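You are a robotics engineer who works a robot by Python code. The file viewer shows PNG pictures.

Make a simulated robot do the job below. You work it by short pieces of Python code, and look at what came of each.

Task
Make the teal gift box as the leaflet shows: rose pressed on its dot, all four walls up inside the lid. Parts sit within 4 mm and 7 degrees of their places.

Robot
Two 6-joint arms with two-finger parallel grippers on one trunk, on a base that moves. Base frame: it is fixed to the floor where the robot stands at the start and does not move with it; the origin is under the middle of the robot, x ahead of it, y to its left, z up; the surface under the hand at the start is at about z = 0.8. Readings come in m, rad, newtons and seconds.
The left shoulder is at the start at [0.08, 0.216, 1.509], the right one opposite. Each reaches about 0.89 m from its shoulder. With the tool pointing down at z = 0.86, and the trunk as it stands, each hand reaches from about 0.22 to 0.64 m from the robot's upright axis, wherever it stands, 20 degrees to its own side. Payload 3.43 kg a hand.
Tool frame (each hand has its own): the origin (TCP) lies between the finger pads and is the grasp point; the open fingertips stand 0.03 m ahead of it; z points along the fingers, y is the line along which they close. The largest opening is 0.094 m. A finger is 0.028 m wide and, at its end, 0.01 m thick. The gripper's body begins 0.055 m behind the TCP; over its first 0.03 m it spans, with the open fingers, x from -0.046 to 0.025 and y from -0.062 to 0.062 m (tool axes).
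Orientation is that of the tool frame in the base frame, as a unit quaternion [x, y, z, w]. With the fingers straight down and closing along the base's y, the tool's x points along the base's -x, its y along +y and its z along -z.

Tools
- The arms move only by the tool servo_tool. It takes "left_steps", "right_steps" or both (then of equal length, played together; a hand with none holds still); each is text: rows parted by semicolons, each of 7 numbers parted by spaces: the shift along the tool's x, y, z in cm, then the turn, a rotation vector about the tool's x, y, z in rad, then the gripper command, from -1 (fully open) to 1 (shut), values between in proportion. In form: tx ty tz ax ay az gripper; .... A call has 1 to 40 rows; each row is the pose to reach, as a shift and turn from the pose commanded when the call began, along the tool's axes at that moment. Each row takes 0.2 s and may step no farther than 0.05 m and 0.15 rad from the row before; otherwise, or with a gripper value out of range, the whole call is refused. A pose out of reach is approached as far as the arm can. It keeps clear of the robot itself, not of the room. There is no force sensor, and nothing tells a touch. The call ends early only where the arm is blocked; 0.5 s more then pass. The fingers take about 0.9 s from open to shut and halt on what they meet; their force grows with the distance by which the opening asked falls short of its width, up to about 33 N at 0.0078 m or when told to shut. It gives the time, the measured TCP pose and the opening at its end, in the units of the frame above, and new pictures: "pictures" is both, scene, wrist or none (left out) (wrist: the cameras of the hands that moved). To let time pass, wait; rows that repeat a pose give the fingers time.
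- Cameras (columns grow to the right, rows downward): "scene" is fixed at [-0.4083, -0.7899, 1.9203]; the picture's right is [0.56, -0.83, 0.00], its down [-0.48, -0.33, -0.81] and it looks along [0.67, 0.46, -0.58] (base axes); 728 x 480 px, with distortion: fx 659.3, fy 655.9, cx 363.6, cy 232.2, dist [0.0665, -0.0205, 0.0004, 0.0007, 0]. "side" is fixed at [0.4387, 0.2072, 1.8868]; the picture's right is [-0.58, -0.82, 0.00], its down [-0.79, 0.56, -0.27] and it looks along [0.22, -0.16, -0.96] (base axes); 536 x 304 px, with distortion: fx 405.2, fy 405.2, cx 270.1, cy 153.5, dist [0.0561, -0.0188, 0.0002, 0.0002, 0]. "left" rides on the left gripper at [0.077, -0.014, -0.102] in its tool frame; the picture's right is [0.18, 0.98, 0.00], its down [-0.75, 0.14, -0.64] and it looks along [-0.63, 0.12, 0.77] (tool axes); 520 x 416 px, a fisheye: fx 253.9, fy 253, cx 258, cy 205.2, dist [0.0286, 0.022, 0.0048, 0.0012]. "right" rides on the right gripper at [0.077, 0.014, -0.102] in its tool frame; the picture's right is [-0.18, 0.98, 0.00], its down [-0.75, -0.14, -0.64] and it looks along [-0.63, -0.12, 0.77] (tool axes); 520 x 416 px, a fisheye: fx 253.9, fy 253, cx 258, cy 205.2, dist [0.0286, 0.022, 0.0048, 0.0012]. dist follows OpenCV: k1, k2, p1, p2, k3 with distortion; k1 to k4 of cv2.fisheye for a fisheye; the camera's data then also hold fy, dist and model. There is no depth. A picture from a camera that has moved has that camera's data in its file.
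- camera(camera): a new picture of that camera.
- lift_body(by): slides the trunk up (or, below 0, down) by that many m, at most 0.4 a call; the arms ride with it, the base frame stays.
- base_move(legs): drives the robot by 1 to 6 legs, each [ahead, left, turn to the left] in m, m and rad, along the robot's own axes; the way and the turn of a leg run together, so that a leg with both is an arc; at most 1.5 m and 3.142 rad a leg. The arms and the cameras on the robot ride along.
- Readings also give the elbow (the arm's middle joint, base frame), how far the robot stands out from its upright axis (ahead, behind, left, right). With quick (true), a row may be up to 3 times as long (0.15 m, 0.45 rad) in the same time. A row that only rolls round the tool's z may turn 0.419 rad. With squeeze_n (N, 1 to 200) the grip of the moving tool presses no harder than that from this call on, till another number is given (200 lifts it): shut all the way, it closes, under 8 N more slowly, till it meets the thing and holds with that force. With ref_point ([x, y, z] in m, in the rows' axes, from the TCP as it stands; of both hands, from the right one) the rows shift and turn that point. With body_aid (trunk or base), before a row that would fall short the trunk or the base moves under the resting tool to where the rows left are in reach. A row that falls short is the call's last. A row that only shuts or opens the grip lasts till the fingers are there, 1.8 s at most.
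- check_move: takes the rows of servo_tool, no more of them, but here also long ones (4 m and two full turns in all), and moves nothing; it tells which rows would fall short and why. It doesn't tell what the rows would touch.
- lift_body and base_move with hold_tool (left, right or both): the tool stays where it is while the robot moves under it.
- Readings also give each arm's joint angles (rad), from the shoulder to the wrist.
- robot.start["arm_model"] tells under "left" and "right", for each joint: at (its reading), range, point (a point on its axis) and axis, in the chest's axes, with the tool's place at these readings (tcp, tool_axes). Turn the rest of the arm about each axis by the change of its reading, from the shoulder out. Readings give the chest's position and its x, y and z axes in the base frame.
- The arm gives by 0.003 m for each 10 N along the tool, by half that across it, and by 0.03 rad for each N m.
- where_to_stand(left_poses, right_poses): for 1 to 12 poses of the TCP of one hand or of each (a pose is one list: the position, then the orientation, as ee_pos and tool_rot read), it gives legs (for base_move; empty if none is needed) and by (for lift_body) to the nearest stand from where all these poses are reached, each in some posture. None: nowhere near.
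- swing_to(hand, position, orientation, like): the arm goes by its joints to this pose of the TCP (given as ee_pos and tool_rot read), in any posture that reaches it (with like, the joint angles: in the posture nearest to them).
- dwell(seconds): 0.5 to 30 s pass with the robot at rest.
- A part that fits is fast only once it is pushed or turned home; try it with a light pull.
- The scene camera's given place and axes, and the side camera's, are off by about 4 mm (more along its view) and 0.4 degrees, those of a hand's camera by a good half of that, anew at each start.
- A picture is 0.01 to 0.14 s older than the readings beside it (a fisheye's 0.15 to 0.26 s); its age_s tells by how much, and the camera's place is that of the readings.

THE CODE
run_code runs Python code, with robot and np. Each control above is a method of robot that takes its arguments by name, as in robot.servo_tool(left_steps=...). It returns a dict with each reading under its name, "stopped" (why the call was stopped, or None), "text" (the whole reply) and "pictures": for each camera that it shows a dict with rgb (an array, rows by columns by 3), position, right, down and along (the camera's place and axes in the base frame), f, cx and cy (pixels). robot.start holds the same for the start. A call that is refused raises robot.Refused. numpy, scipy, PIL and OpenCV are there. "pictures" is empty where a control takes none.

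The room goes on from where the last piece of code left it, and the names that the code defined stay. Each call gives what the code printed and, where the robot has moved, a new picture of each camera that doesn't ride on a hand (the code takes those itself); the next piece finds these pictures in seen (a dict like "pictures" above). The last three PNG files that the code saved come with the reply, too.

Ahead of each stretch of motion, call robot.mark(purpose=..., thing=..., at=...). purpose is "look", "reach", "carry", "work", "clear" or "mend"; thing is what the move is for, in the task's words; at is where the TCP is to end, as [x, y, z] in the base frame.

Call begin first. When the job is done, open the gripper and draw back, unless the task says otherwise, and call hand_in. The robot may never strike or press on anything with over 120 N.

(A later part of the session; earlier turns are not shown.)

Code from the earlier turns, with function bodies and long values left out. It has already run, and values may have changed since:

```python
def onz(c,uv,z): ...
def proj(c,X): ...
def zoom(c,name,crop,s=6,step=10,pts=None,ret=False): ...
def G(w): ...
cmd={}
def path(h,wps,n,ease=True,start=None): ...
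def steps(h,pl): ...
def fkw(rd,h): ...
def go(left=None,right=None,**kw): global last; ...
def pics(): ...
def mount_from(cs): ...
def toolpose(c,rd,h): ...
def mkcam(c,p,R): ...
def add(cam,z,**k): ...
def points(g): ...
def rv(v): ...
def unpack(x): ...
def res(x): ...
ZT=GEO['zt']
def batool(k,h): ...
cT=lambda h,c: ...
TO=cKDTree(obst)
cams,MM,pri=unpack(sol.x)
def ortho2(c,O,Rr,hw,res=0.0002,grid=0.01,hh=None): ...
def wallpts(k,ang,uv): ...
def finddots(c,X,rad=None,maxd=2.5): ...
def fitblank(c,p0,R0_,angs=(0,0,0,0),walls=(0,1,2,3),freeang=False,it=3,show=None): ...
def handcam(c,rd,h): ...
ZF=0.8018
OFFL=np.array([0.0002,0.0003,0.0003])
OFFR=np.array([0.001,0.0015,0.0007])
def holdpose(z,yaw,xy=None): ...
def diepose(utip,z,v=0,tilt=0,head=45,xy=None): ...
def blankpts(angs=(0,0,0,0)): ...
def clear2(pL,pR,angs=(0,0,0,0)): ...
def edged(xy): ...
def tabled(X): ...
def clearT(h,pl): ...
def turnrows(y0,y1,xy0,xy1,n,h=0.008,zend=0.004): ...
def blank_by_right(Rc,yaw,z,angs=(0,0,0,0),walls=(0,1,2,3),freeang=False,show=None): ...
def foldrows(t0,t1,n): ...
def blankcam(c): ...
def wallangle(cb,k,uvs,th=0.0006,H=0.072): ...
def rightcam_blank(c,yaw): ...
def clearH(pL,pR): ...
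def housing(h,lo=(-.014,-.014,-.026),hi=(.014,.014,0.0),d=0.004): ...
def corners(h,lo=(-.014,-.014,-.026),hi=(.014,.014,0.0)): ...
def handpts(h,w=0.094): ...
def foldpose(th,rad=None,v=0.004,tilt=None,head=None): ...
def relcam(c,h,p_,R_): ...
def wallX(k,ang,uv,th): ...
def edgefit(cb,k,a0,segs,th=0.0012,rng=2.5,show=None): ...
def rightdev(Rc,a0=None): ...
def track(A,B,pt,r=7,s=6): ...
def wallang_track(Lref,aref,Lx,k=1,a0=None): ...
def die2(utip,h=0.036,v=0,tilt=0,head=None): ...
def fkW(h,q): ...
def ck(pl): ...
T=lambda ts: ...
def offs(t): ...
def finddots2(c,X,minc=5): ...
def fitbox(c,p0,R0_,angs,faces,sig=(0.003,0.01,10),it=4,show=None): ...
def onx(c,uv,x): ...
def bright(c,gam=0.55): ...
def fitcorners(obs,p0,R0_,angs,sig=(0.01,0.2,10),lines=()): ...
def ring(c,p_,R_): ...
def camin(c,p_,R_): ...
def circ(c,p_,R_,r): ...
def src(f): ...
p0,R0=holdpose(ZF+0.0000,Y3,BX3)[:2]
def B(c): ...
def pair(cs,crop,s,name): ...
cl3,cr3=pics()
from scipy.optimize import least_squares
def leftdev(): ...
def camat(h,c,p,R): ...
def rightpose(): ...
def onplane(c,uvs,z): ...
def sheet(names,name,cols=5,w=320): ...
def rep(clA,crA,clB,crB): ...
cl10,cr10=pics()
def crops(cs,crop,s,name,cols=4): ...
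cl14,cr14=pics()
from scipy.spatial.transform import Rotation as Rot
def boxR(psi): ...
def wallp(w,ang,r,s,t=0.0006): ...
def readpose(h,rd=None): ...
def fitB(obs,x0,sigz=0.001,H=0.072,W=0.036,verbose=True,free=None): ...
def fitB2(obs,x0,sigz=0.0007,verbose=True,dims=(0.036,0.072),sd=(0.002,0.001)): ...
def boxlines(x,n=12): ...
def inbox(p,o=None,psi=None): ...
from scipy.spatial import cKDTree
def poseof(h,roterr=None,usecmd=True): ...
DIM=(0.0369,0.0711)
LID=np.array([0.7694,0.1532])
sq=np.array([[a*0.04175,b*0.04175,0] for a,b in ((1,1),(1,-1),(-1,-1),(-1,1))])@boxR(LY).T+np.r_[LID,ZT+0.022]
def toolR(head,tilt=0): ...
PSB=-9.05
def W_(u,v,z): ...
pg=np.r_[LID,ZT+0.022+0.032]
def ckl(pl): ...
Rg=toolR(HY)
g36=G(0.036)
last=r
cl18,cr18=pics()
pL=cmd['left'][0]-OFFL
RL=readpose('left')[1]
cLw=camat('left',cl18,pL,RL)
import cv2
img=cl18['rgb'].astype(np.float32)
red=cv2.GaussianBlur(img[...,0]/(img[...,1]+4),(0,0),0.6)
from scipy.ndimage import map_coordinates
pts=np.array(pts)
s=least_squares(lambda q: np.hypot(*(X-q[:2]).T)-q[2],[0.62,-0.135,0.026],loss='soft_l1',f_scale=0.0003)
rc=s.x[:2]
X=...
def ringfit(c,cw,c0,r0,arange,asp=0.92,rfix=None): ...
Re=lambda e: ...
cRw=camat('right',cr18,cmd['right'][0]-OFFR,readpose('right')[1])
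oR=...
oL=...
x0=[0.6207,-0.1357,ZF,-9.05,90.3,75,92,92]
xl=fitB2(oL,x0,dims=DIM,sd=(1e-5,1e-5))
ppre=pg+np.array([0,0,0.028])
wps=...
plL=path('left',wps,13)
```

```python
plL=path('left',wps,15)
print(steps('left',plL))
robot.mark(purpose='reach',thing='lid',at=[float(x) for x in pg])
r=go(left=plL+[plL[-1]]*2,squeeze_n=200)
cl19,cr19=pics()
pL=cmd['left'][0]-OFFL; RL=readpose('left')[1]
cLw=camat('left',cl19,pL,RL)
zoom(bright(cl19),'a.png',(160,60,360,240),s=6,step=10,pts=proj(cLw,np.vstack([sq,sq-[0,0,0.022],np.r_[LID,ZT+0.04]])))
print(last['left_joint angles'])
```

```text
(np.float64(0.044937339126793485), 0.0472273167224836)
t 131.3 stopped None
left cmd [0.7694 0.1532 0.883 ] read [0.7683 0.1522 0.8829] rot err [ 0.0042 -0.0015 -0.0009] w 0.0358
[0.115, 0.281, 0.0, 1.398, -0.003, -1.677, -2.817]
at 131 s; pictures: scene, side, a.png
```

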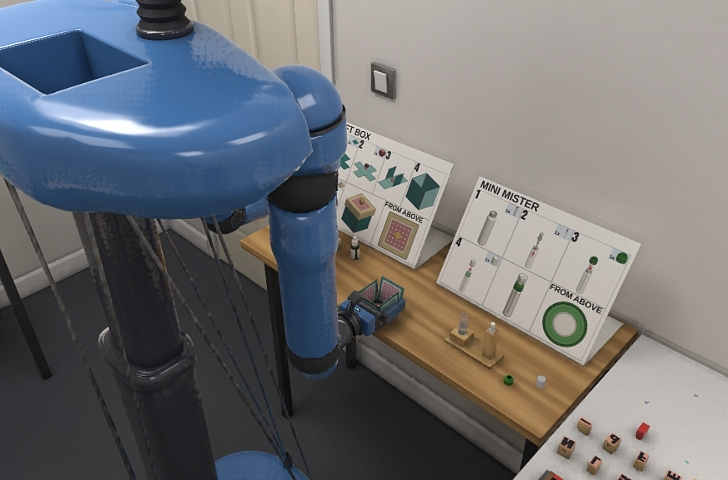

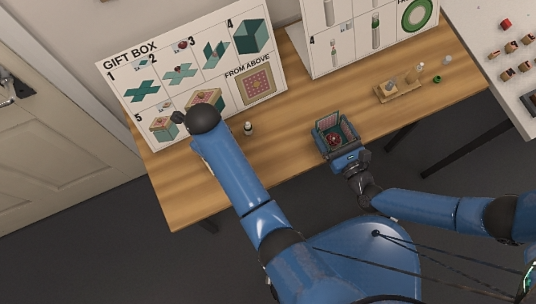

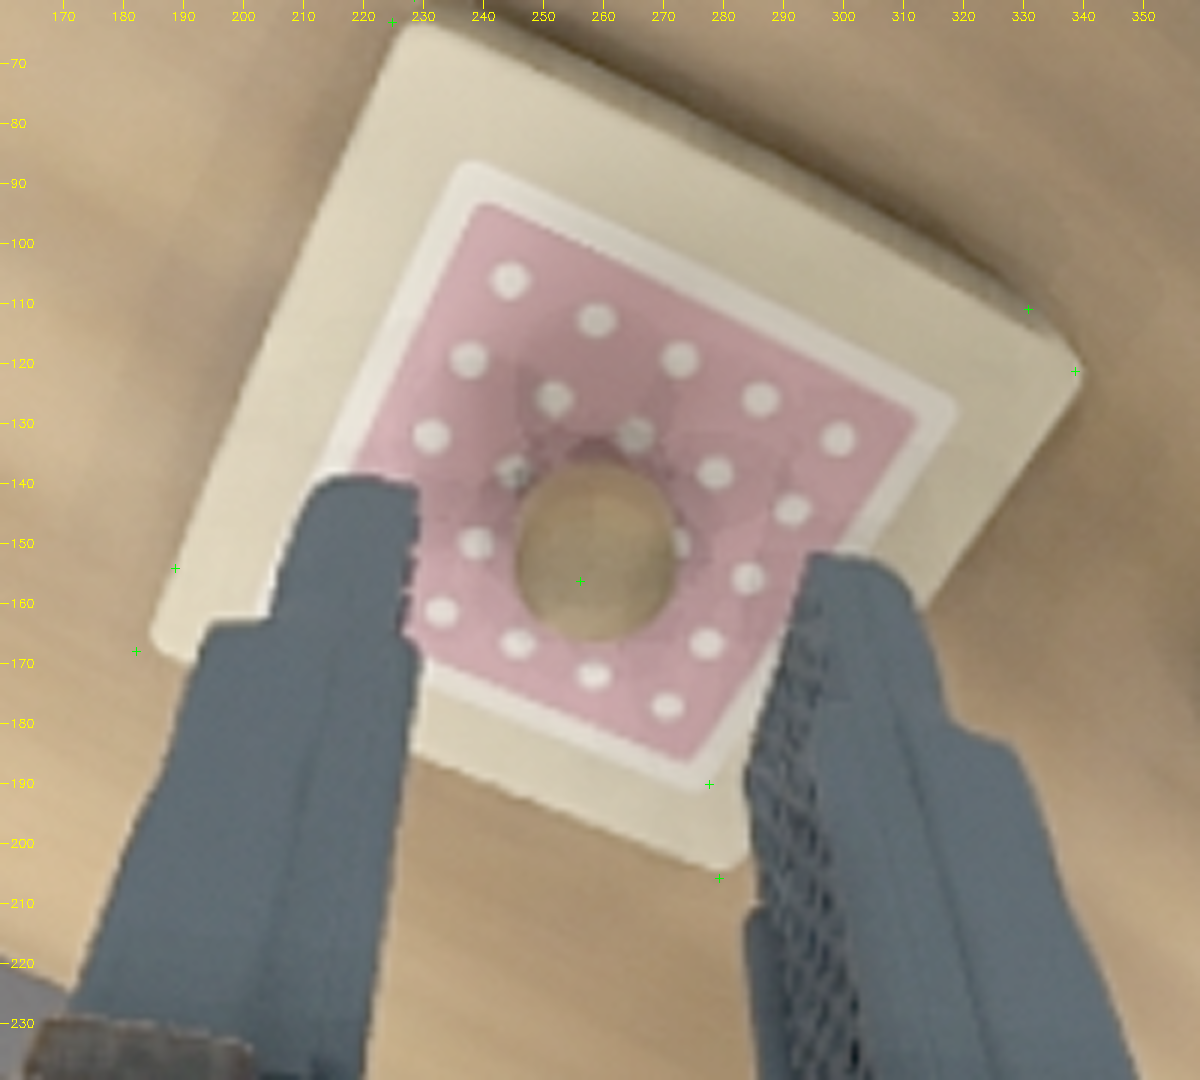

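```python
def refine(c,uv,r=3.5):
    g=c['rgb'][...,1].astype(np.float32); uv=np.array(uv,float)
    for _ in range(4):
        x0,y0=int(round(uv[0])),int(round(uv[1])); n=int(r)+2
        ys,xs=np.mgrid[y0-n:y0+n+1,x0-n:x0+n+1]; w=g[ys,xs]; d=np.hypot(xs-uv[0],ys-uv[1])
        bg=np.median(w[(d>r)&(d<r+1.6)]); w=np.clip(w-bg-0.2*(w[d<1.5].mean()-bg),0,None)*(d<=r+0.5)
        uv=np.array([(w*xs).sum(),(w*ys).sum()])/w.sum()
    return uv
# (i along +x far, j along +y left)
D19={(2,2):(244.5,106.3),(2,1):(258.8,112.8),(2,0):(272.8,119.4),(2,-1):(286.3,126),(2,-2):(299.3,132.7),
     (1,2):(237.7,119.4),(1,1):(251.8,126),(1,-1):(278.6,138.3),(1,-2):(291.6,144.5),(0,2):(231.3,132.2),(0,-2):(284.2,155.8),
     (-1,1):(238.8,150),(-1,-2):(277.3,166.7),(-2,1):(233,161.4),(-2,0):(245.8,166.7),(-2,-1):(258.5,172),(-2,-2):(270.7,177.2)}
ij=np.array(list(D19.keys()),float); uv19=np.array([refine(cl19,v) for v in D19.values()])
def lidfit_flat(cw,ij,uv,z):
    f=lambda x:(proj(cw,np.r_[x[:2],z]+np.c_[ij*x[3],np.zeros(len(ij))]@boxR(x[2]).T)-uv).ravel()
    s=least_squares(f,[0.769,0.153,0,0.0105],x_scale=[1e-3,1e-3,1,1e-4]); return s.x,np.sqrt((s.fun**2).mean())
for z in (0.021,0.022,0.023): print(z,lidfit_flat(cLw,ij,uv19,ZT+z))
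xl19,_=lidfit_flat(cLw,ij,uv19,ZT+0.022)
# outline
for nm,uv in {'far top':(280,88.3),'left':(204.5,114),'right':(326,142.5),'near':(252,194.5),'far bottom':(280,84)}.items():
    X=np.array(onz(cLw,uv,ZT+(0.022 if nm!='far bottom' else 0))).ravel(); print(nm,np.round(boxR(xl19[2]).T@(X-np.r_[xl19[:2],ZT]),4))
print('lid centre in tool',RL.T@(np.r_[xl19[:2],ZT+0.022]-pL))
zoom(cl19,'a.png',(170,45,350,215),s=7,step=10)
```

```text
0.021 (array([ 0.7696,  0.1515, -1.2178,  0.0104]), np.float64(0.16516927875340348))
0.022 (array([ 0.77  ,  0.1518, -1.2178,  0.0104]), np.float64(0.1651692787531876))
0.023 (array([ 0.7704,  0.152 , -1.2178,  0.0103]), np.float64(0.1651692787535932))
far top [0.0416 0.006  0.022 ]
left [0.0046 0.0422 0.022 ]
right [ 0.0235 -0.0414  0.022 ]
near [-0.0417 -0.0153  0.022 ]
far bottom [0.0406 0.0035 0.    ]
lid centre in tool [0.0003 0.0015 0.0597]
at 131 s; pictures: a.png
```

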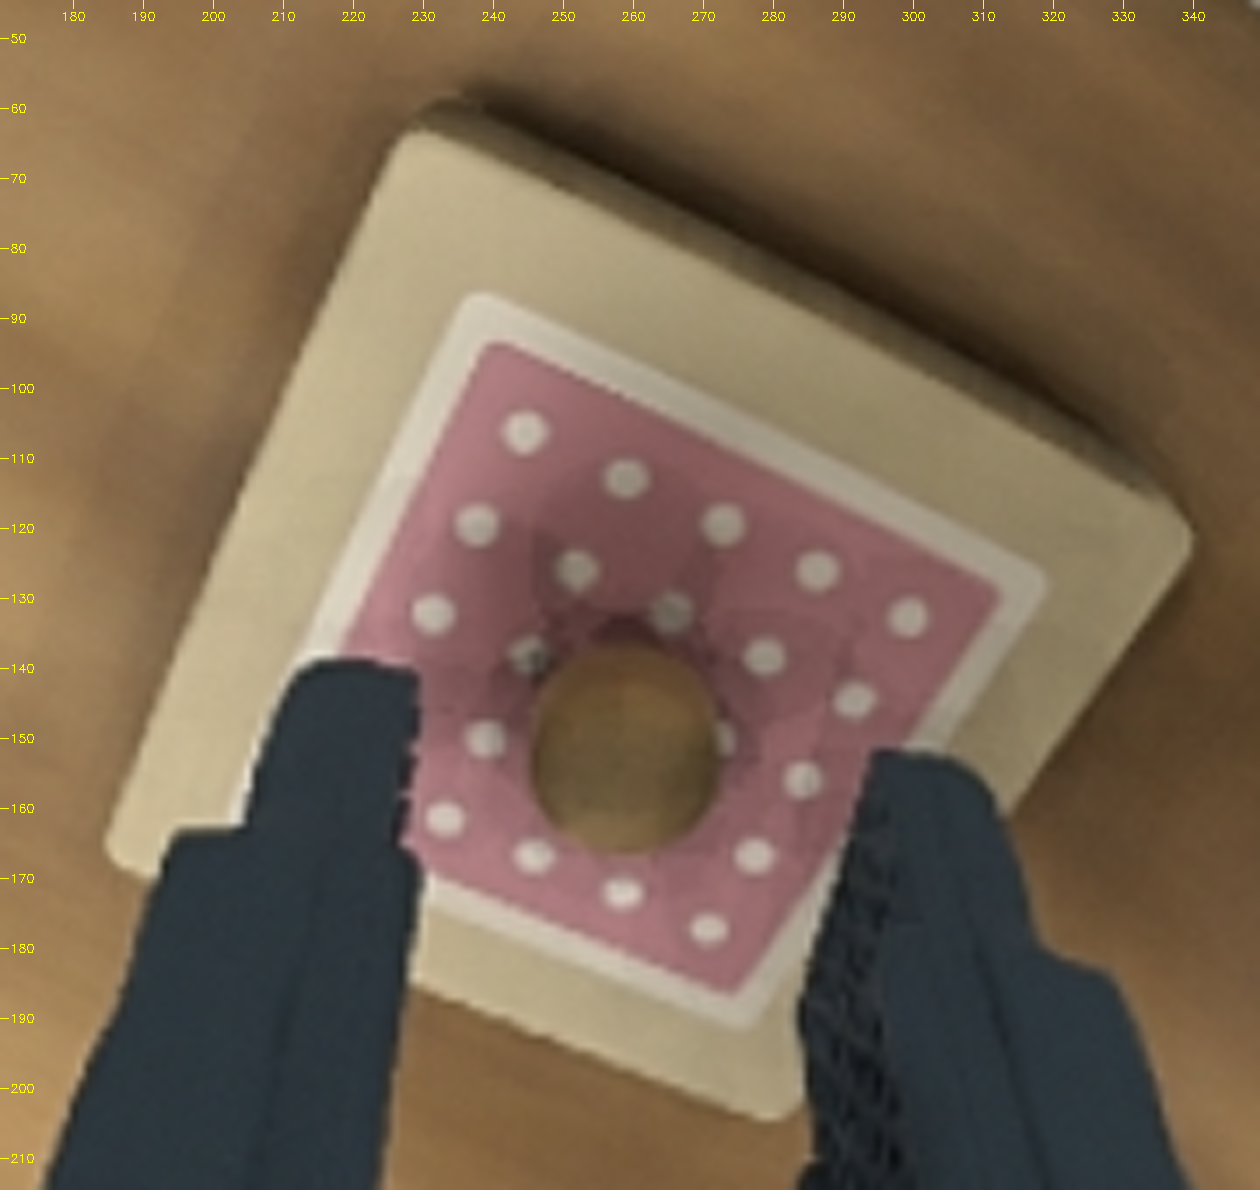

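```python
pg=np.array([0.7696,0.1532,0.8551])
robot.mark(purpose='reach',thing='lid',at=[float(x) for x in pg])
pl=path('left',[(1,pg,Rg,G(0.028))],4)
r=go(left=pl+[(pg,Rg,1.0),(pg,Rg,1.0),(pg,Rg,1.0)],squeeze_n=200)
cl20,cr20=pics()
zoom(bright(cl20,0.7),'a.png',(150,60,380,260),s=6,step=10)
```

```text
t 133.4 stopped None
left cmd [0.7696 0.1532 0.8551] read [0.77   0.1523 0.8561] rot err [ 0.002   0.0003 -0.0009] w 0.0161
at 133 s; pictures: scene, side, a.png
```

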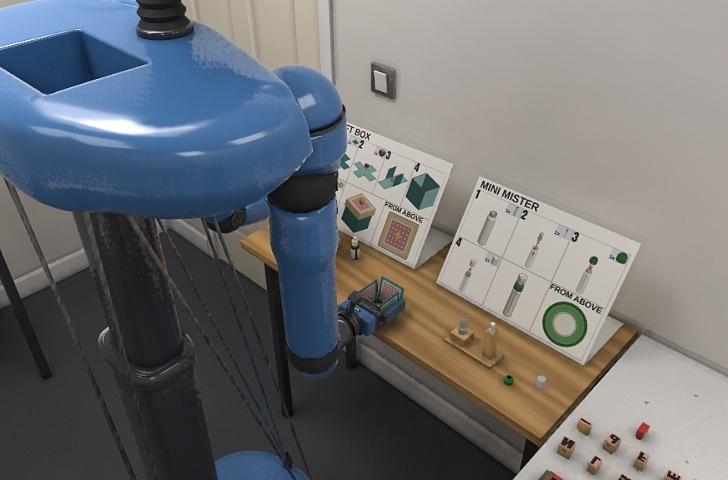

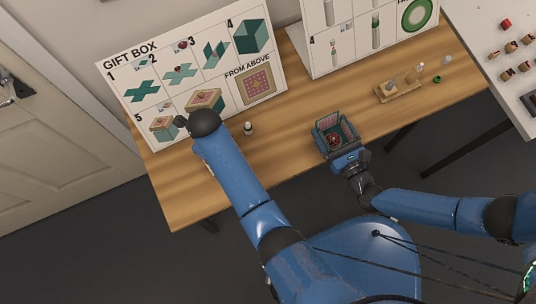

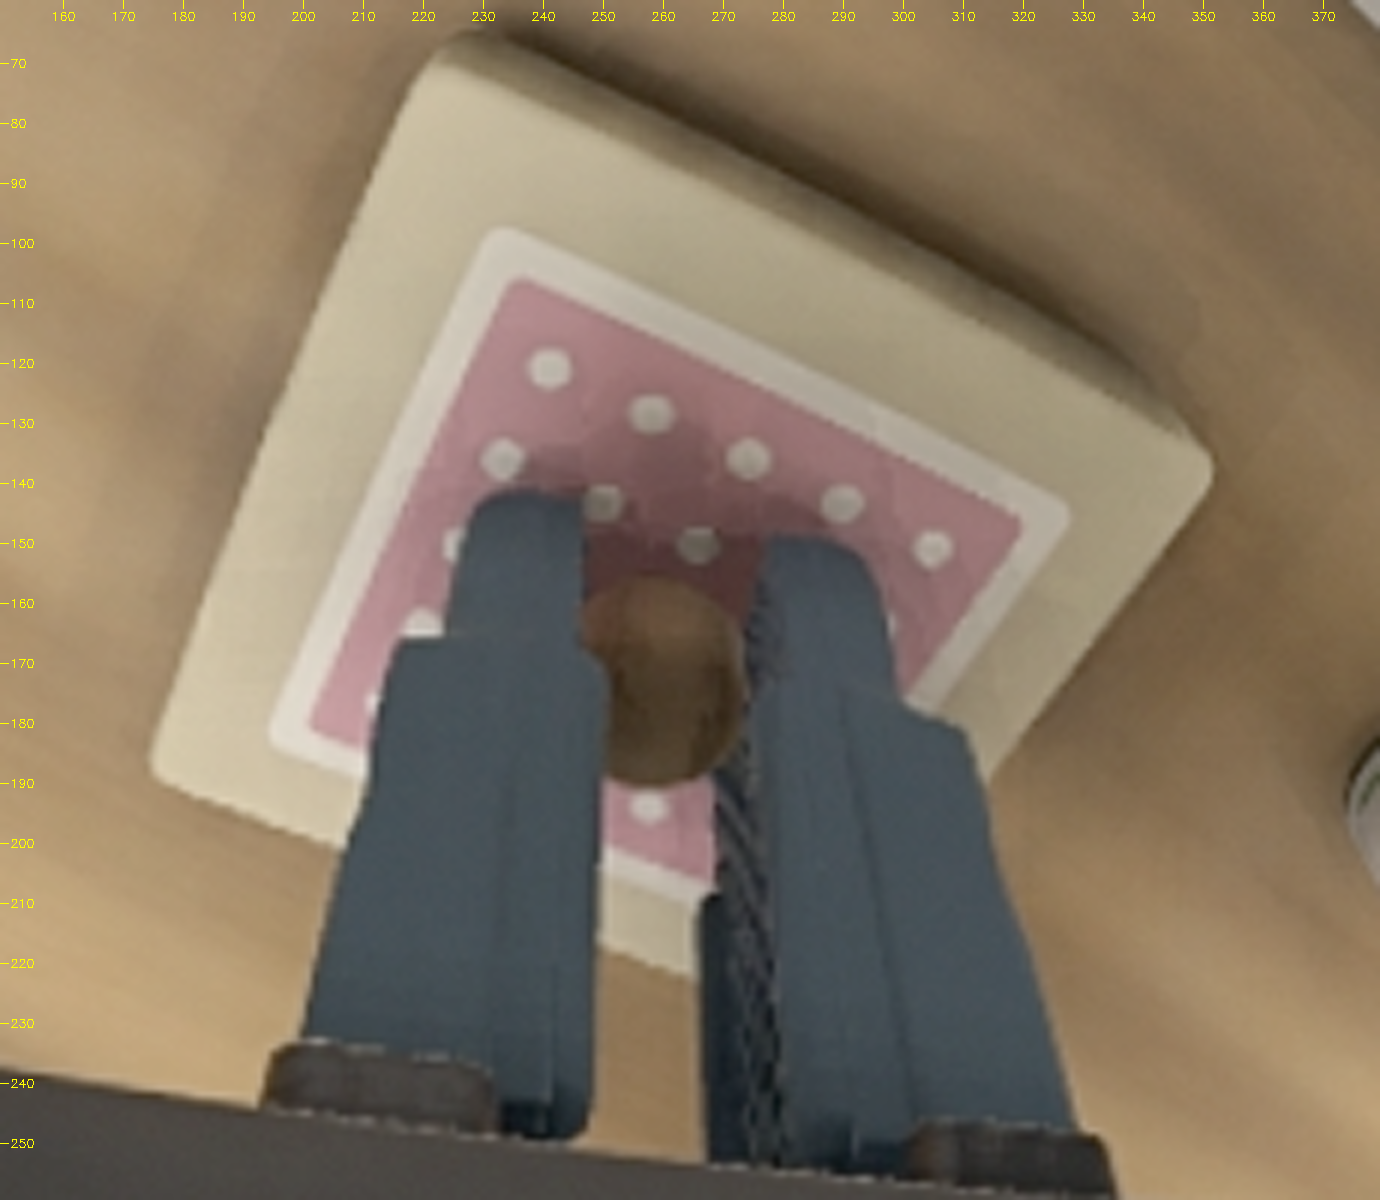

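```python
D20={(2,2):(241,120.8),(2,1):(258,128.5),(2,0):(274.3,136),(2,-1):(290,143.3),(2,-2):(305,151),(1,2):(233.3,135.8),(1,0):(266,150.2),(-2,-1):(257.8,193.8)}
ij20=np.array(list(D20.keys()),float); uv20=np.array([refine(cl20,v,4.0) if k not in ((-2,-1),(1,2)) else v for k,v in D20.items()])
pL=cmd['left'][0]-OFFL; RL=readpose('left')[1]; cLw=camat('left',cl20,pL,RL)
for z in (0.020,0.021,0.022,0.023): print(z,lidfit_flat(cLw,ij20,uv20,ZT+z))
x20,_=lidfit_flat(cLw,ij20,uv20,ZT+0.022)
for nm,uv in {'far top':(280,98.6),'left':(196,127),'right':(335,161),'near':(193,196.3),'far bottom':(280,88.8)}.items():
    X=np.array(onz(cLw,uv,ZT+(0.022 if nm!='far bottom' else 0))).ravel(); print(nm,np.round(boxR(x20[2]).T@(X-np.r_[x20[:2],ZT]),4))
pl_t=RL.T@(np.r_[x20[:2],ZT+0.022]-pL); Rl_t=RL.T@boxR(x20[2]); print('lid in tool',pl_t,Rl_t)
Dn=dict(cams['D']); Dn['rgb']=seen['side']['rgb']
xB=np.array([0.6215,-0.1353,ZF,-9.1,91,75.2,92,92.5,0.0369,0.0711])
zoom(Dn,'a.png',(300,100,380,180),s=13,step=10,pts=proj(Dn,boxlines(xB,4)))
```

```text
0.02 (array([ 0.7694,  0.1518, -1.063 ,  0.0105]), np.float64(0.1820928693948727))
0.021 (array([ 0.7699,  0.1521, -1.063 ,  0.0104]), np.float64(0.18209286939332422))
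0.022 (array([ 0.7704,  0.1523, -1.063 ,  0.0103]), np.float64(0.1820928693962772))
0.023 (array([ 0.7709,  0.1526, -1.063 ,  0.0102]), np.float64(0.1820928693924129))
far top [0.0412 0.0077 0.022 ]
left [0.0064 0.0421 0.022 ]
right [ 0.0235 -0.0411  0.022 ]
near [-0.0417  0.0279  0.022 ]
far bottom [0.042  0.0062 0.    ]
lid in tool [0.0008 0.0009 0.0318] [[ 0.9612  0.2758  0.0003]
 [ 0.2758 -0.9612 -0.002 ]
 [-0.0003  0.002  -1.    ]]
at 133 s; pictures: a.png
```

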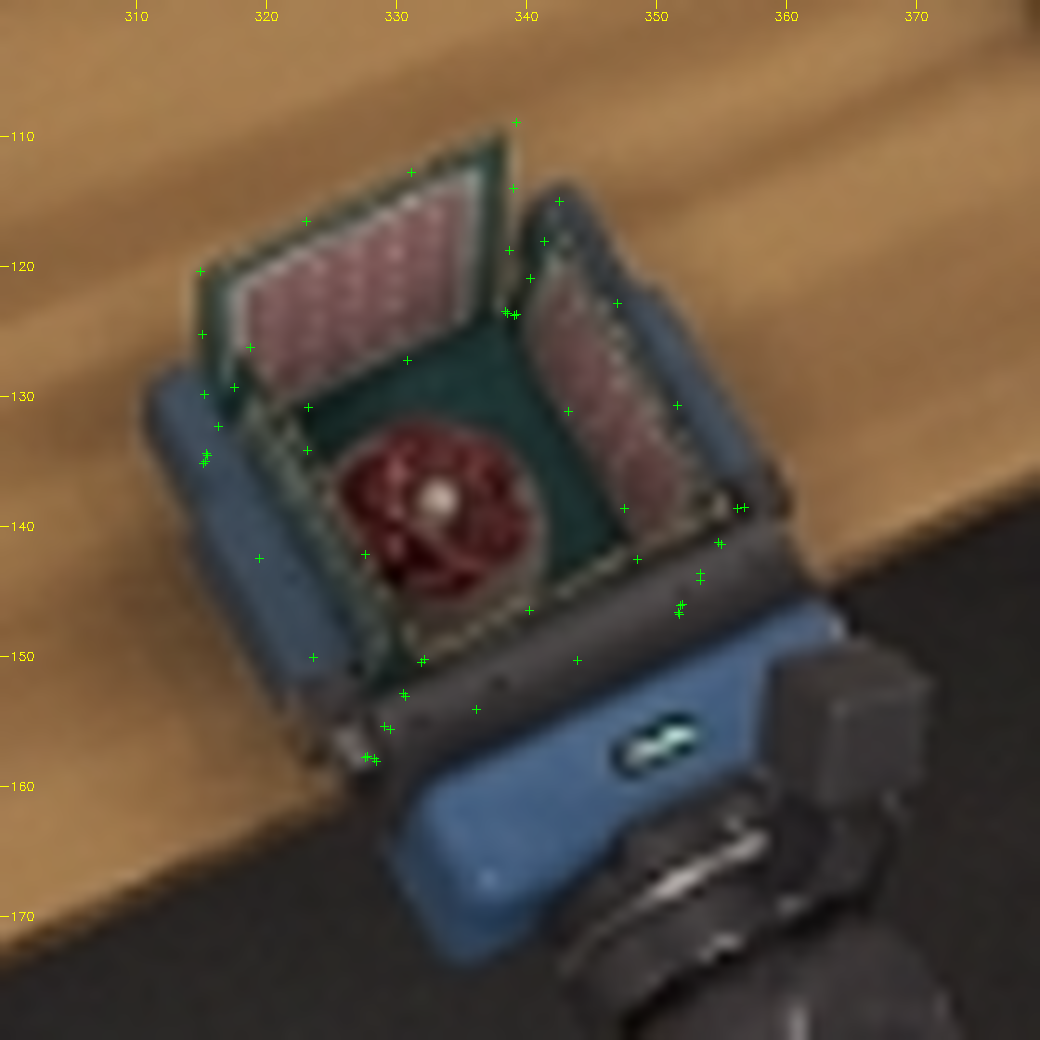

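```python
PLT=np.array([0.0005,0.0002,0.054])      # middle of the rim's bottom, in the left tool frame
AI=0.0402
BOL=np.array([0.6222,-0.1330,ZF]); PSL=-9.05
def lidcmd(u,z,tilt,v=0,head=None):
    "left command: the far rim's inner bottom edge at (u,v,z) in the box frame"
    head=PSL if head is None else head
    Rl=boxR(head)@Rot.from_euler('y',tilt,degrees=True).as_matrix()
    o=BOL+boxR(PSL)@np.array([u,v,z])-Rl@np.array([AI,0,0])
    R=Rl@Rl_t.T
    return o-R@PLT+OFFL, R
ph,Rh=lidcmd(0.066,0.080,10)
pm,Rm=lidcmd(0.080,0.090,6,v=0.075)
print(ph,pm)
p0=cmd['left'][0]
wps=[(0.2,p0+[-0.004,-0.001,0.030],Rg,1.0),(0.45,np.array([0.722,0.095,0.930]),toolR(12.5,1),1.0),(0.75,pm,Rm,1.0),(1,ph,Rh,1.0)]
plL=path('left',wps,18)
def lidpts(p,R):
    Rl=R@Rl_t; o=p+R@PLT; t=np.linspace(-0.0418,0.0418,15)
    P=np.vstack([np.c_[t,0*t+s*0.0418,0*t+z] for s in (-1,1) for z in (0,0.021)]+[np.c_[0*t+s*0.0418,t,0*t+z] for s in (-1,1) for z in (0,0.021)])
    return o+P@Rl.T
bott=cKDTree(TO.data[TO.data[:,1]<0.08]); boxT=cKDTree(boxlines(xB,30))
for p,R,g in plL: print(np.round(p,3),'lid low %.3f'%lidpts(p,R)[:,2].min(),'bottle %.3f %.3f'%(bott.query(lidpts(p,R))[0].min(),bott.query(p+handpts('left',0.016)@R.T)[0].min()),'box %.3f'%boxT.query(lidpts(p,R))[0].min())
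print(steps('left',plL),ckl(plL))
print('hands',np.round(clearH(plL[-5:]+[(*lidcmd(0.040,0.063,0),1),(*lidcmd(0.040,0.051,0),1)],[tuple(cmd['right'])]*7),3))
```

```text
[ 0.6572 -0.1383  0.9424] [ 0.6788 -0.0658  0.9501]
[0.769 0.153 0.86 ] lid low 0.805 bottle 0.054 0.054 box 0.224
[0.769 0.153 0.865] lid low 0.811 bottle 0.054 0.058 box 0.224
[0.768 0.153 0.873] lid low 0.818 bottle 0.054 0.063 box 0.224
[0.766 0.152 0.881] lid low 0.827 bottle 0.053 0.070 box 0.223
[0.763 0.15  0.891] lid low 0.837 bottle 0.051 0.069 box 0.221
[0.754 0.14  0.904] lid low 0.849 bottle 0.040 0.065 box 0.209
[0.739 0.123 0.917] lid low 0.862 bottle 0.022 0.053 box 0.190
[0.725 0.101 0.928] lid low 0.873 bottle 0.004 0.043 box 0.168
[0.714 0.075 0.935] lid low 0.879 bottle 0.015 0.045 box 0.141
[0.703 0.036 0.941] lid low 0.885 bottle 0.024 0.059 box 0.103
[ 0.693 -0.007  0.946] lid low 0.889 bottle 0.034 0.078 box 0.063
[ 0.684 -0.045  0.949] lid low 0.892 bottle 0.058 0.101 box 0.031
[ 0.677 -0.072  0.95 ] lid low 0.892 bottle 0.083 0.123 box 0.024
[ 0.671 -0.093  0.95 ] lid low 0.891 bottle 0.104 0.141 box 0.023
[ 0.666 -0.109  0.948] lid low 0.889 bottle 0.121 0.157 box 0.021
[ 0.662 -0.123  0.947] lid low 0.887 bottle 0.134 0.169 box 0.019
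[ 0.659 -0.132  0.945] lid low 0.884 bottle 0.144 0.178 box 0.016
[ 0.657 -0.138  0.942] lid low 0.882 bottle 0.151 0.183 box 0.014
(np.float64(0.0442693824555091), 0.03032591944363722) every row is in reach
hands [0.069 0.067 0.066 0.066 0.066 0.033 0.025]
at 133 s; pictures: scene, side
```

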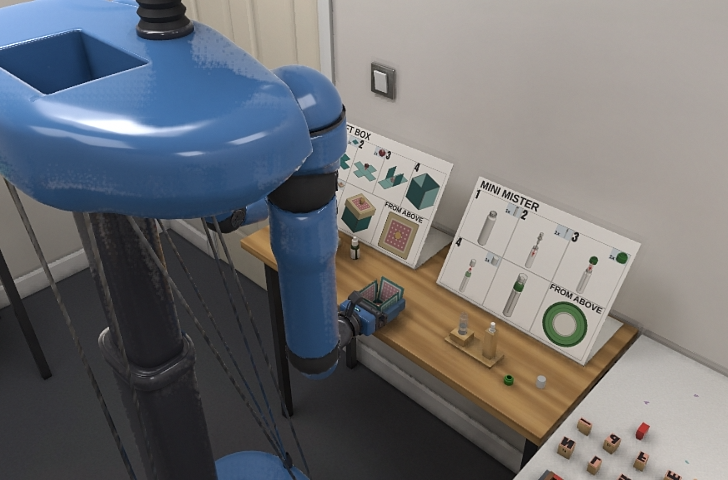

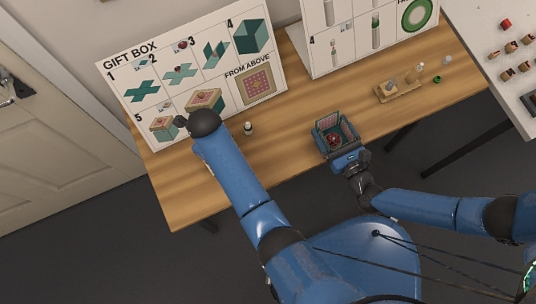

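```python
pm,Rm=lidcmd(0.068,0.090,6,v=0.075)
wps=[(0.18,p0+[-0.006,0.0,0.028],Rg,1.0),(0.42,np.array([0.700,0.118,0.926]),toolR(12.5,1),1.0),(0.6,np.array([0.674,0.035,0.943]),toolR(10,3),1.0),(0.78,pm,Rm,1.0),(1,ph,Rh,1.0)]
plL=path('left',wps,20)
cb_=[bott.query(lidpts(p,R))[0].min() for p,R,g in plL]; cx_=[boxT.query(lidpts(p,R))[0].min() for p,R,g in plL]
print(np.round(cb_,3),np.round(cx_,3)); st=steps('left',plL); tx=ckl(plL); print(st,tx)
if min(cb_)>0.025 and min(cx_)>0.012 and st[0]<0.0495 and 'every row' in tx:
    robot.mark(purpose='carry',thing='lid',at=[float(x) for x in ph])
    r=go(left=plL+[plL[-1]]*2)
    cl21,cr21=pics()
    zoom(bright(cr21),'a.png',(70,0,450,280),s=4.2,step=20)
    zoom(bright(cl21,0.7),'b.png',(130,30,400,260),s=5,step=10)
```

```text
[0.054 0.054 0.054 0.054 0.053 0.048 0.039 0.032 0.035 0.044 0.05  0.053 0.056 0.071 0.089 0.107 0.122 0.134 0.144 0.151] [0.224 0.224 0.224 0.224 0.223 0.216 0.206 0.192 0.175 0.149 0.116 0.086 0.055 0.028 0.023 0.022 0.02  0.018 0.016 0.014]
(np.float64(0.035297822353693616), 0.0262407300026264) every row is in reach
t 137.9 stopped None
left cmd [ 0.6572 -0.1383  0.9424] read [ 0.6559 -0.1384  0.9413] rot err [ 0.0004 -0.002   0.0012] w 0.0161
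at 138 s; pictures: scene, side, a.png, b.png
```

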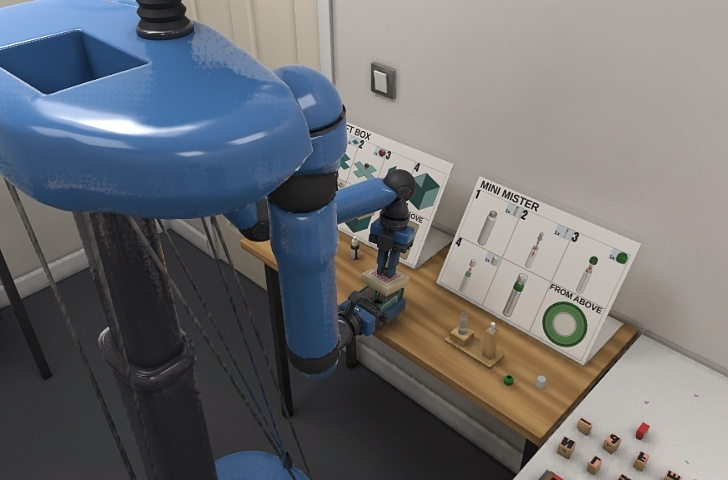

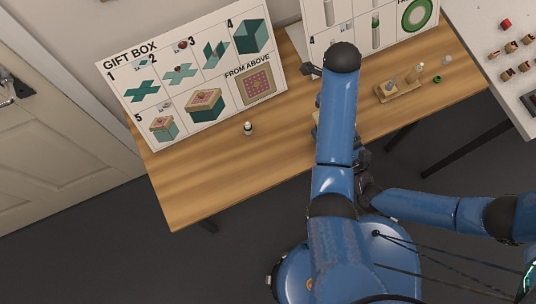

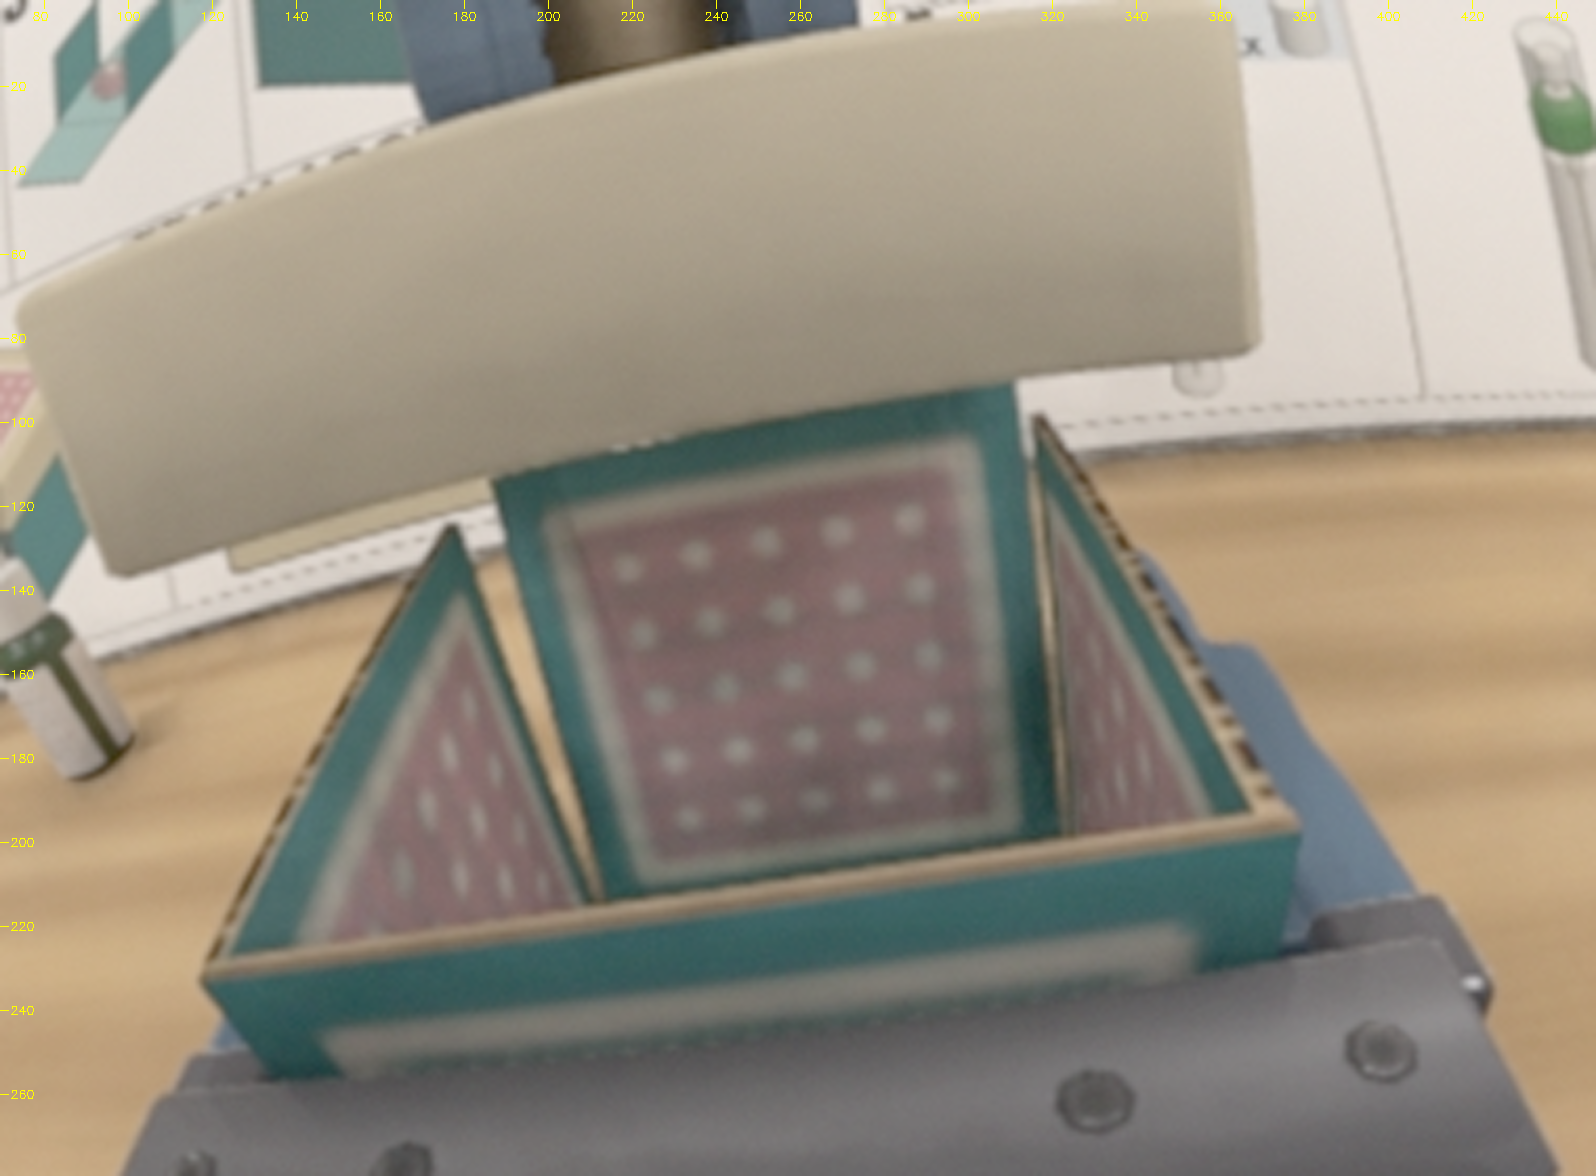

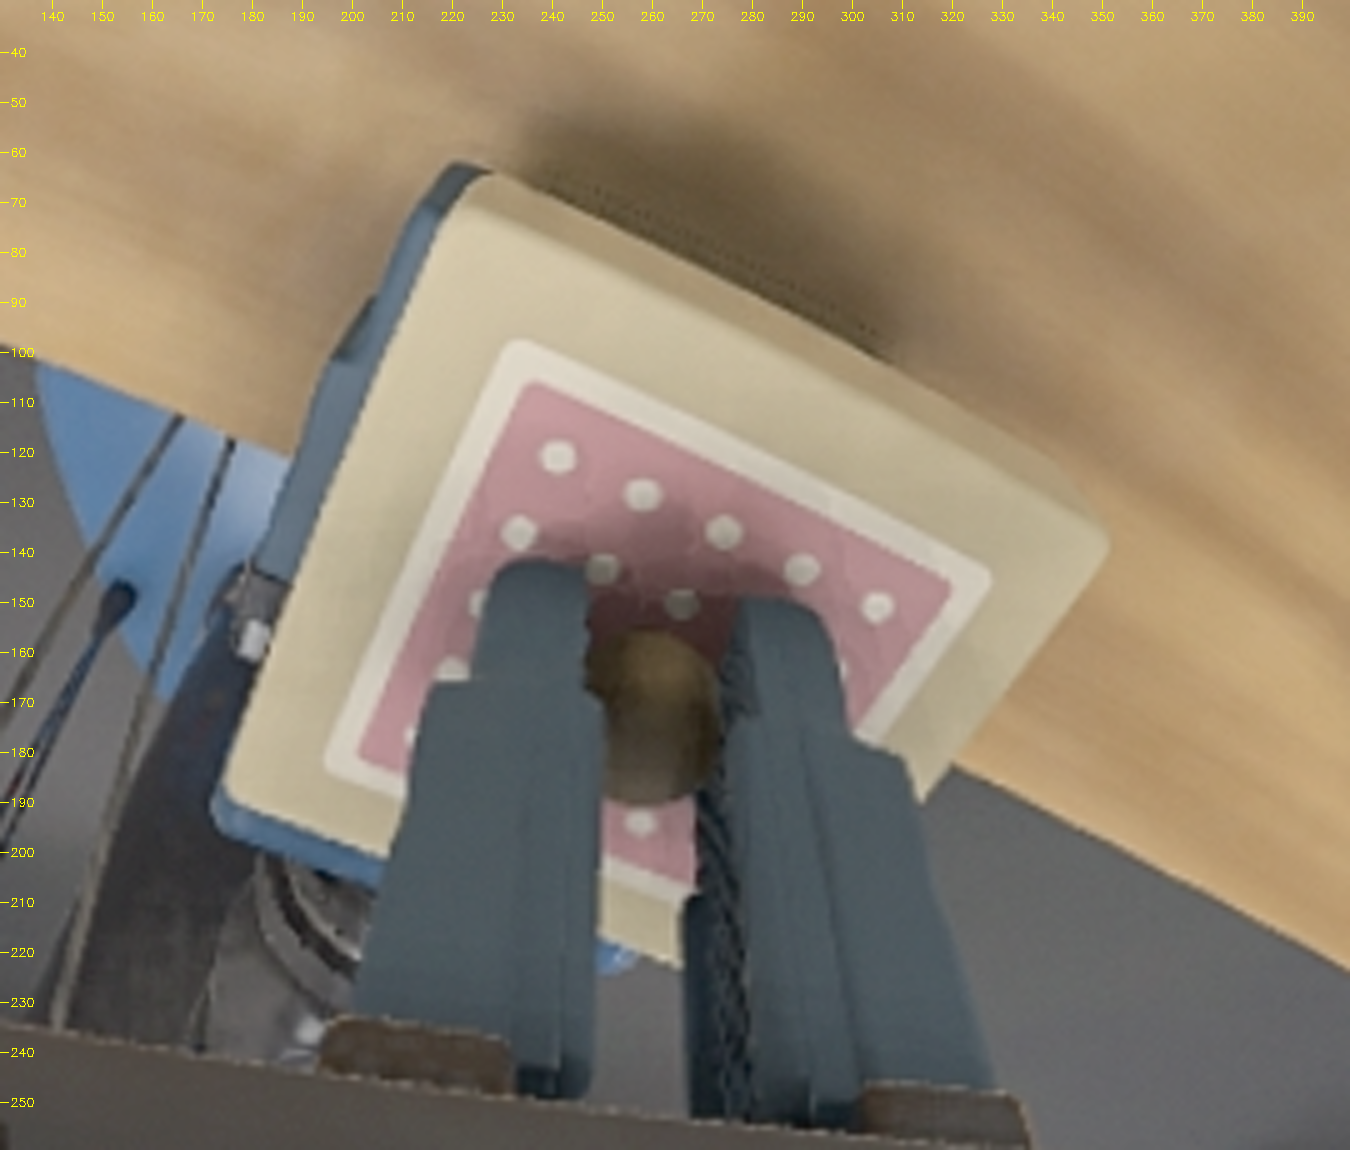

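```python
def edgepts(c,seeds,normal,ch=None,L=4,sign=0):
    "sub-pixel edge along the normal at each seed (largest colour gradient)"
    im=cv2.GaussianBlur(c['rgb'].astype(np.float32),(0,0),0.5); n=np.array(normal,float); n/=np.linalg.norm(n); t=np.array([-n[1],n[0]]); out=[]
    for s_ in seeds:
        d=np.arange(-L,L+.01,0.1); g=0
        for k in (-1.5,0,1.5):
            P=np.array(s_)+d[:,None]*n+k*t
            pr=np.stack([map_coordinates(im[...,j],[P[:,1],P[:,0]],order=3) for j in range(3)],1)
            g=g+np.linalg.norm(np.gradient(pr,axis=0),axis=1)
        out.append(np.array(s_)+d[g.argmax()]*n)
    return np.array(out)
pR=cmd['right'][0]-OFFR; RRr=readpose('right')[1]; cRw=camat('right',cr21,pR,RRr)
oR=[(cRw,'near',1,1,(117.8,231.3)),(cRw,'near',1,-1,(378.5,196.2)),(cRw,'far',1,1,(186.3,114.2)),(cRw,'left',1,1,(176.8,124.7)),(cRw,'right',1,1,(316.8,98.3))]
xBR=fitB2(oR,[0.6207,-0.1357,ZF,-9.05,91,75,92,92],dims=DIM,sd=(1e-5,1e-5))
LH=0.0417; LR=0.0025; LT=0.021
def lidedges(o,Rl,cam,LH=LH,LT=LT):
    "near face: bottom, top, left and right silhouette as point chains"
    cpos=Rl.T@(np.array(cam['position'])-o); t=np.linspace(-0.039,0.039,60); zz=np.linspace(0,LT,30); E={}
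    E['bottom']=np.c_[0*t-LH,t,0*t+0.0003]; E['top']=np.c_[0*t-LH+0.0008,t,0*t+LT-0.0003]
    for nm,s in (('left',1),('right',-1)):
        cc=np.array([-LH+LR,s*(LH-LR)]); d=cc-cpos[:2]; d/=np.linalg.norm(d); n=s*np.array([-d[1],d[0]]); q=cc+LR*n
        E[nm]=np.c_[0*zz+q[0],0*zz+q[1],zz]
    return {k:proj(cam,o+v@Rl.T) for k,v in E.items()}
def chaindist(ch,P):
    out=[]
    for p in P:
        i=np.clip(np.argmin(np.linalg.norm(ch-p,axis=1)),1,len(ch)-2); t=ch[i+1]-ch[i-1]; t/=np.linalg.norm(t); d=p-ch[i]; out.append(t[0]*d[1]-t[1]*d[0])
    return out
def lidnow():
    p=cmd['left'][0]-OFFL; R=readpose('left')[1]; return p+R@PLT, R@Rl_t
def fitlid(cam,E,o0,Rl0,srot=0.6,verbose=True):
    def f(x):
        Rl=Rl0@Rot.from_rotvec(np.radians(x[3:6])).as_matrix(); ch=lidedges(o0+x[:3],Rl,cam,LH+x[6],LT+x[7])
        return np.r_[np.concatenate([chaindist(ch[k],E[k]) for k in E]),x[3:6]/srot*0.3,x[:3]/0.005*0.3,x[6]/0.0003*0.3,x[7]/0.001*0.3]
    s=least_squares(f,np.zeros(8),x_scale=[1e-3]*3+[1]*3+[1e-3]*2,loss='soft_l1',f_scale=0.5,diff_step=None)
    if verbose: print('lid shift',np.round(s.x[:3]*1000,1),'rot',np.round(s.x[3:6],2),'dims',np.round(s.x[6:]*1000,1),'res',np.round(s.fun[:-8],1))
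    return o0+s.x[:3], Rl0@Rot.from_rotvec(np.radians(s.x[3:6])).as_matrix()
def lidrep(o,Rl,xb):
    Rb_=boxR(xb[3]); ob=Rb_.T@(o-xb[:3]); Rr=Rb_.T@Rl
    print('lid in box: middle',np.round(ob*1000,1),'yaw,tilt,roll',np.round(Rot.from_matrix(Rr).as_euler('ZYX',degrees=True),2),'far inner',np.round((ob+Rr@[AI,0,0])*1000,1),'near inner',np.round((ob+Rr@[-AI,0,0])*1000,1))
E21={'bottom':edgepts(cr21,[(110,133.7),(120,131),(320,89.2),(335,86.8),(360,84.2),(200,111),(250,100),(290,93)],(0.2,1),L=3),
     'top':edgepts(cr21,[(85,64.5),(160,33),(185,24.5),(290,3.3)],(-0.3,-1),L=2.5),
     'left':edgepts(cr21,[(77,85),(80.5,95),(86,111),(90.5,124)],(-1,0.33),L=3),
     'right':edgepts(cr21,[(365,25),(366.3,40),(367.8,57),(369,72)],(1,-0.08),L=3)}
o0,Rl0=lidnow(); o1,Rl1=fitlid(cRw,E21,o0,Rl0)
lidrep(o1,Rl1,xBR)
print('planned: far inner 66,0,80 tilt 10')
zoom(bright(cr21),'a.png',(60,0,450,280),s=4.2,step=20,pts=np.vstack([v[::3] for v in lidedges(o1,Rl1,cRw).values()]+[proj(cRw,boxlines(xBR,8))]))
```

```text
box [ 0.62   -0.1358  0.8014] psi -9.2 [91.7 75.3 91.7 92.9] W,H [0.0369 0.0711] res [-0.   0.1  0.  -0.1  0.   0.1 -0.1 -0.3  0.   0.3]
lid shift [-6.1 -2.  -1.2] rot [-0.05  0.57 -1.61] dims [-0.   2.2] res [ 0.2  0.2  0.   0.   0.1 -0.4 -0.1 -0.1 -0.2  0.4 -0.6  0.3  0.3  0.2 -0.2 -0.3  0.   0.1 -0.  -0.1]
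lid in box: middle [22.6  0.3 86.1] yaw,tilt,roll [-1.37 10.46 -0.3 ] far inner [62.1 -0.6 78.8] near inner [-16.9   1.2  93.4]
planned: far inner 66,0,80 tilt 10
at 138 s; pictures: a.png
```

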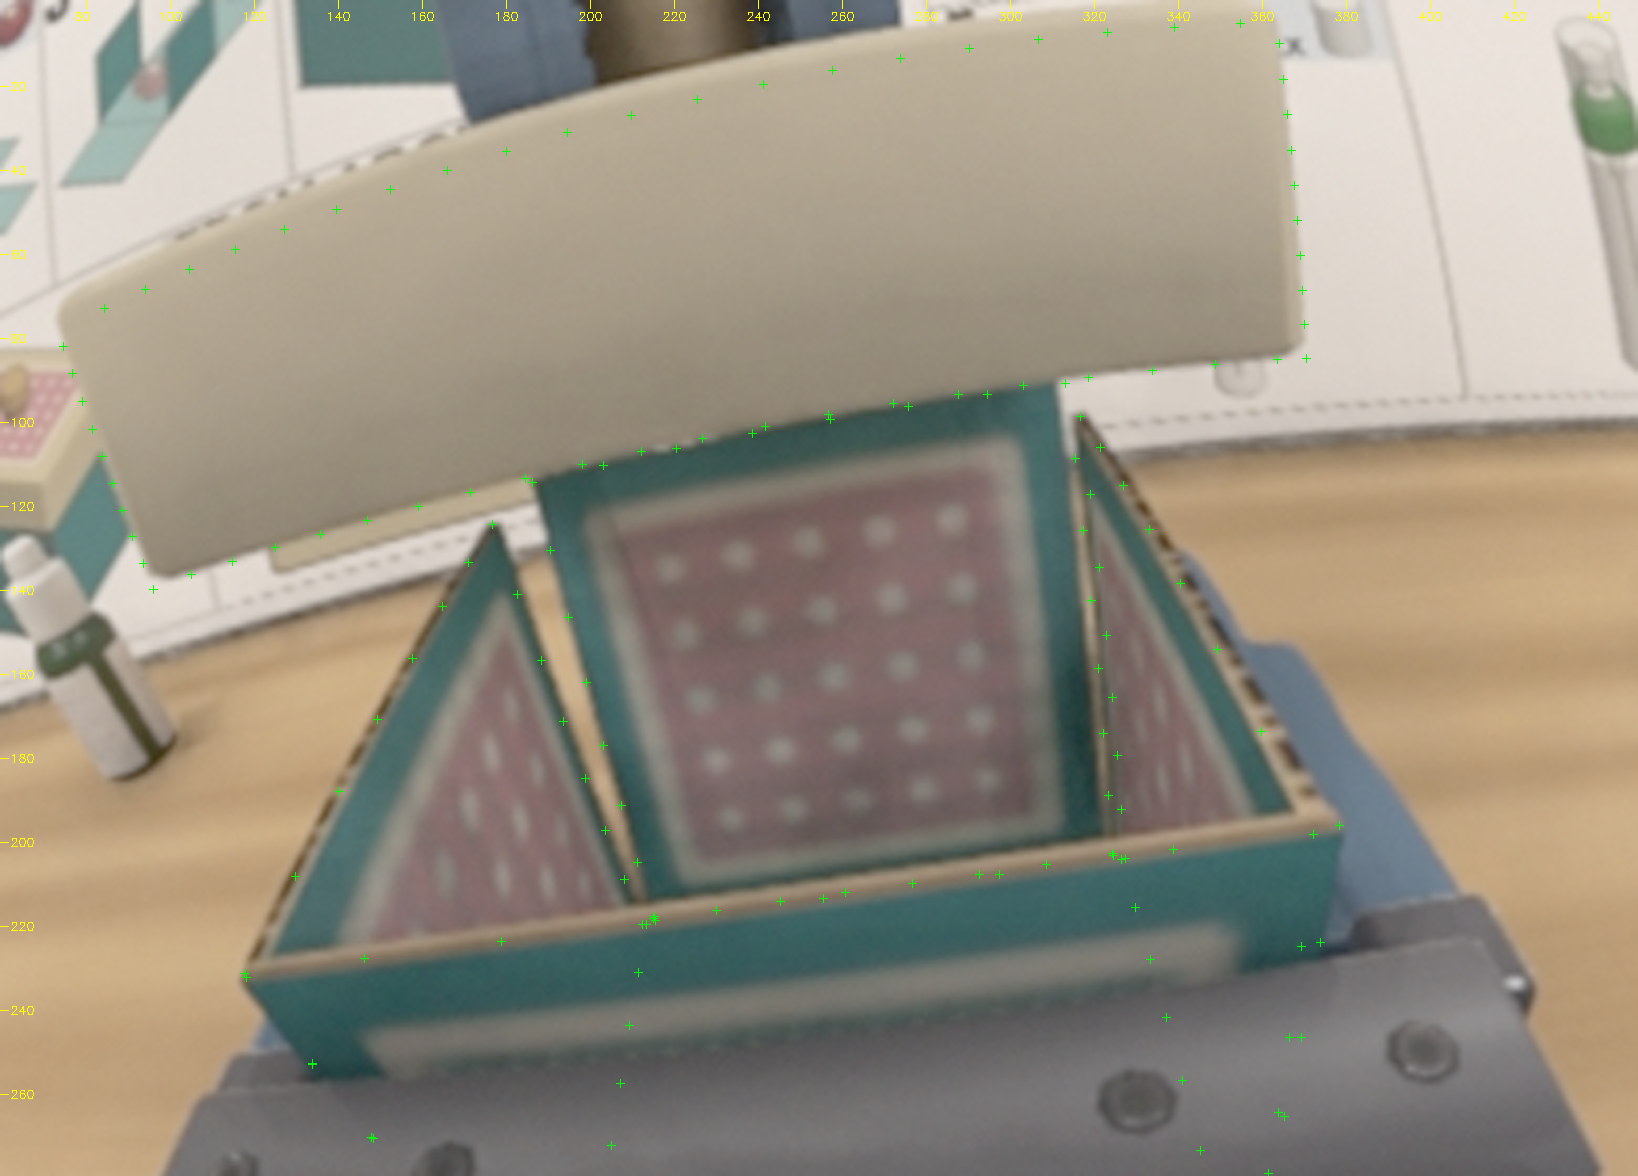

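```python
for LH,LR in ((0.0417,0.0025),(0.0424,0.002),(0.0424,0.001)):
    lidedges.__defaults__=(LH,LT)
    o1,Rl1=fitlid(cRw,E21,o0,Rl0,srot=0.12); lidrep(o1,Rl1,xBR)
zoom(bright(cr21),'a.png',(60,50,130,150),s=10,step=10)
zoom(bright(cl21,0.8),'b.png',(200,50,260,110),s=14,step=10)
```

```text
lid shift [-5.5 -1.6 -1. ] rot [ 0.07  0.03 -0.1 ] dims [-0.   2.3] res [ 0.5  0.5 -0.  -0.1 -0.  -0.3 -0.1 -0.1 -0.8  0.3 -0.5  1.3  0.4  0.2 -0.2 -0.4 -0.1  0.1  0.   0. ]
lid in box: middle [23.1  0.8 86.3] yaw,tilt,roll [0.17 9.92 0.09] far inner [62.7  0.9 79.4] near inner [-16.5   0.7  93.2]
lid shift [-3.4 -1.7 -1.6] rot [ 0.07  0.03 -0.1 ] dims [-0.   2.8] res [ 0.5  0.5 -0.  -0.1 -0.  -0.3 -0.1 -0.1 -0.8  0.3 -0.5  1.3  0.4  0.2 -0.2 -0.4 -0.1  0.1  0.   0. ]
lid in box: middle [25.2  1.1 85.7] yaw,tilt,roll [0.17 9.92 0.09] far inner [64.8  1.2 78.8] near inner [-14.4   1.   92.6]
lid shift [-2.7 -1.7 -1.8] rot [ 0.07  0.03 -0.1 ] dims [-0.1  3. ] res [ 0.5  0.5 -0.  -0.1 -0.  -0.3 -0.1 -0.1 -0.8  0.3 -0.5  1.3  0.4  0.2 -0.2 -0.4 -0.1  0.1  0.   0. ]
lid in box: middle [25.8  1.1 85.5] yaw,tilt,roll [0.17 9.92 0.09] far inner [65.4  1.2 78.6] near inner [-13.8   1.   92.4]
at 138 s; pictures: a.png, b.png
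```

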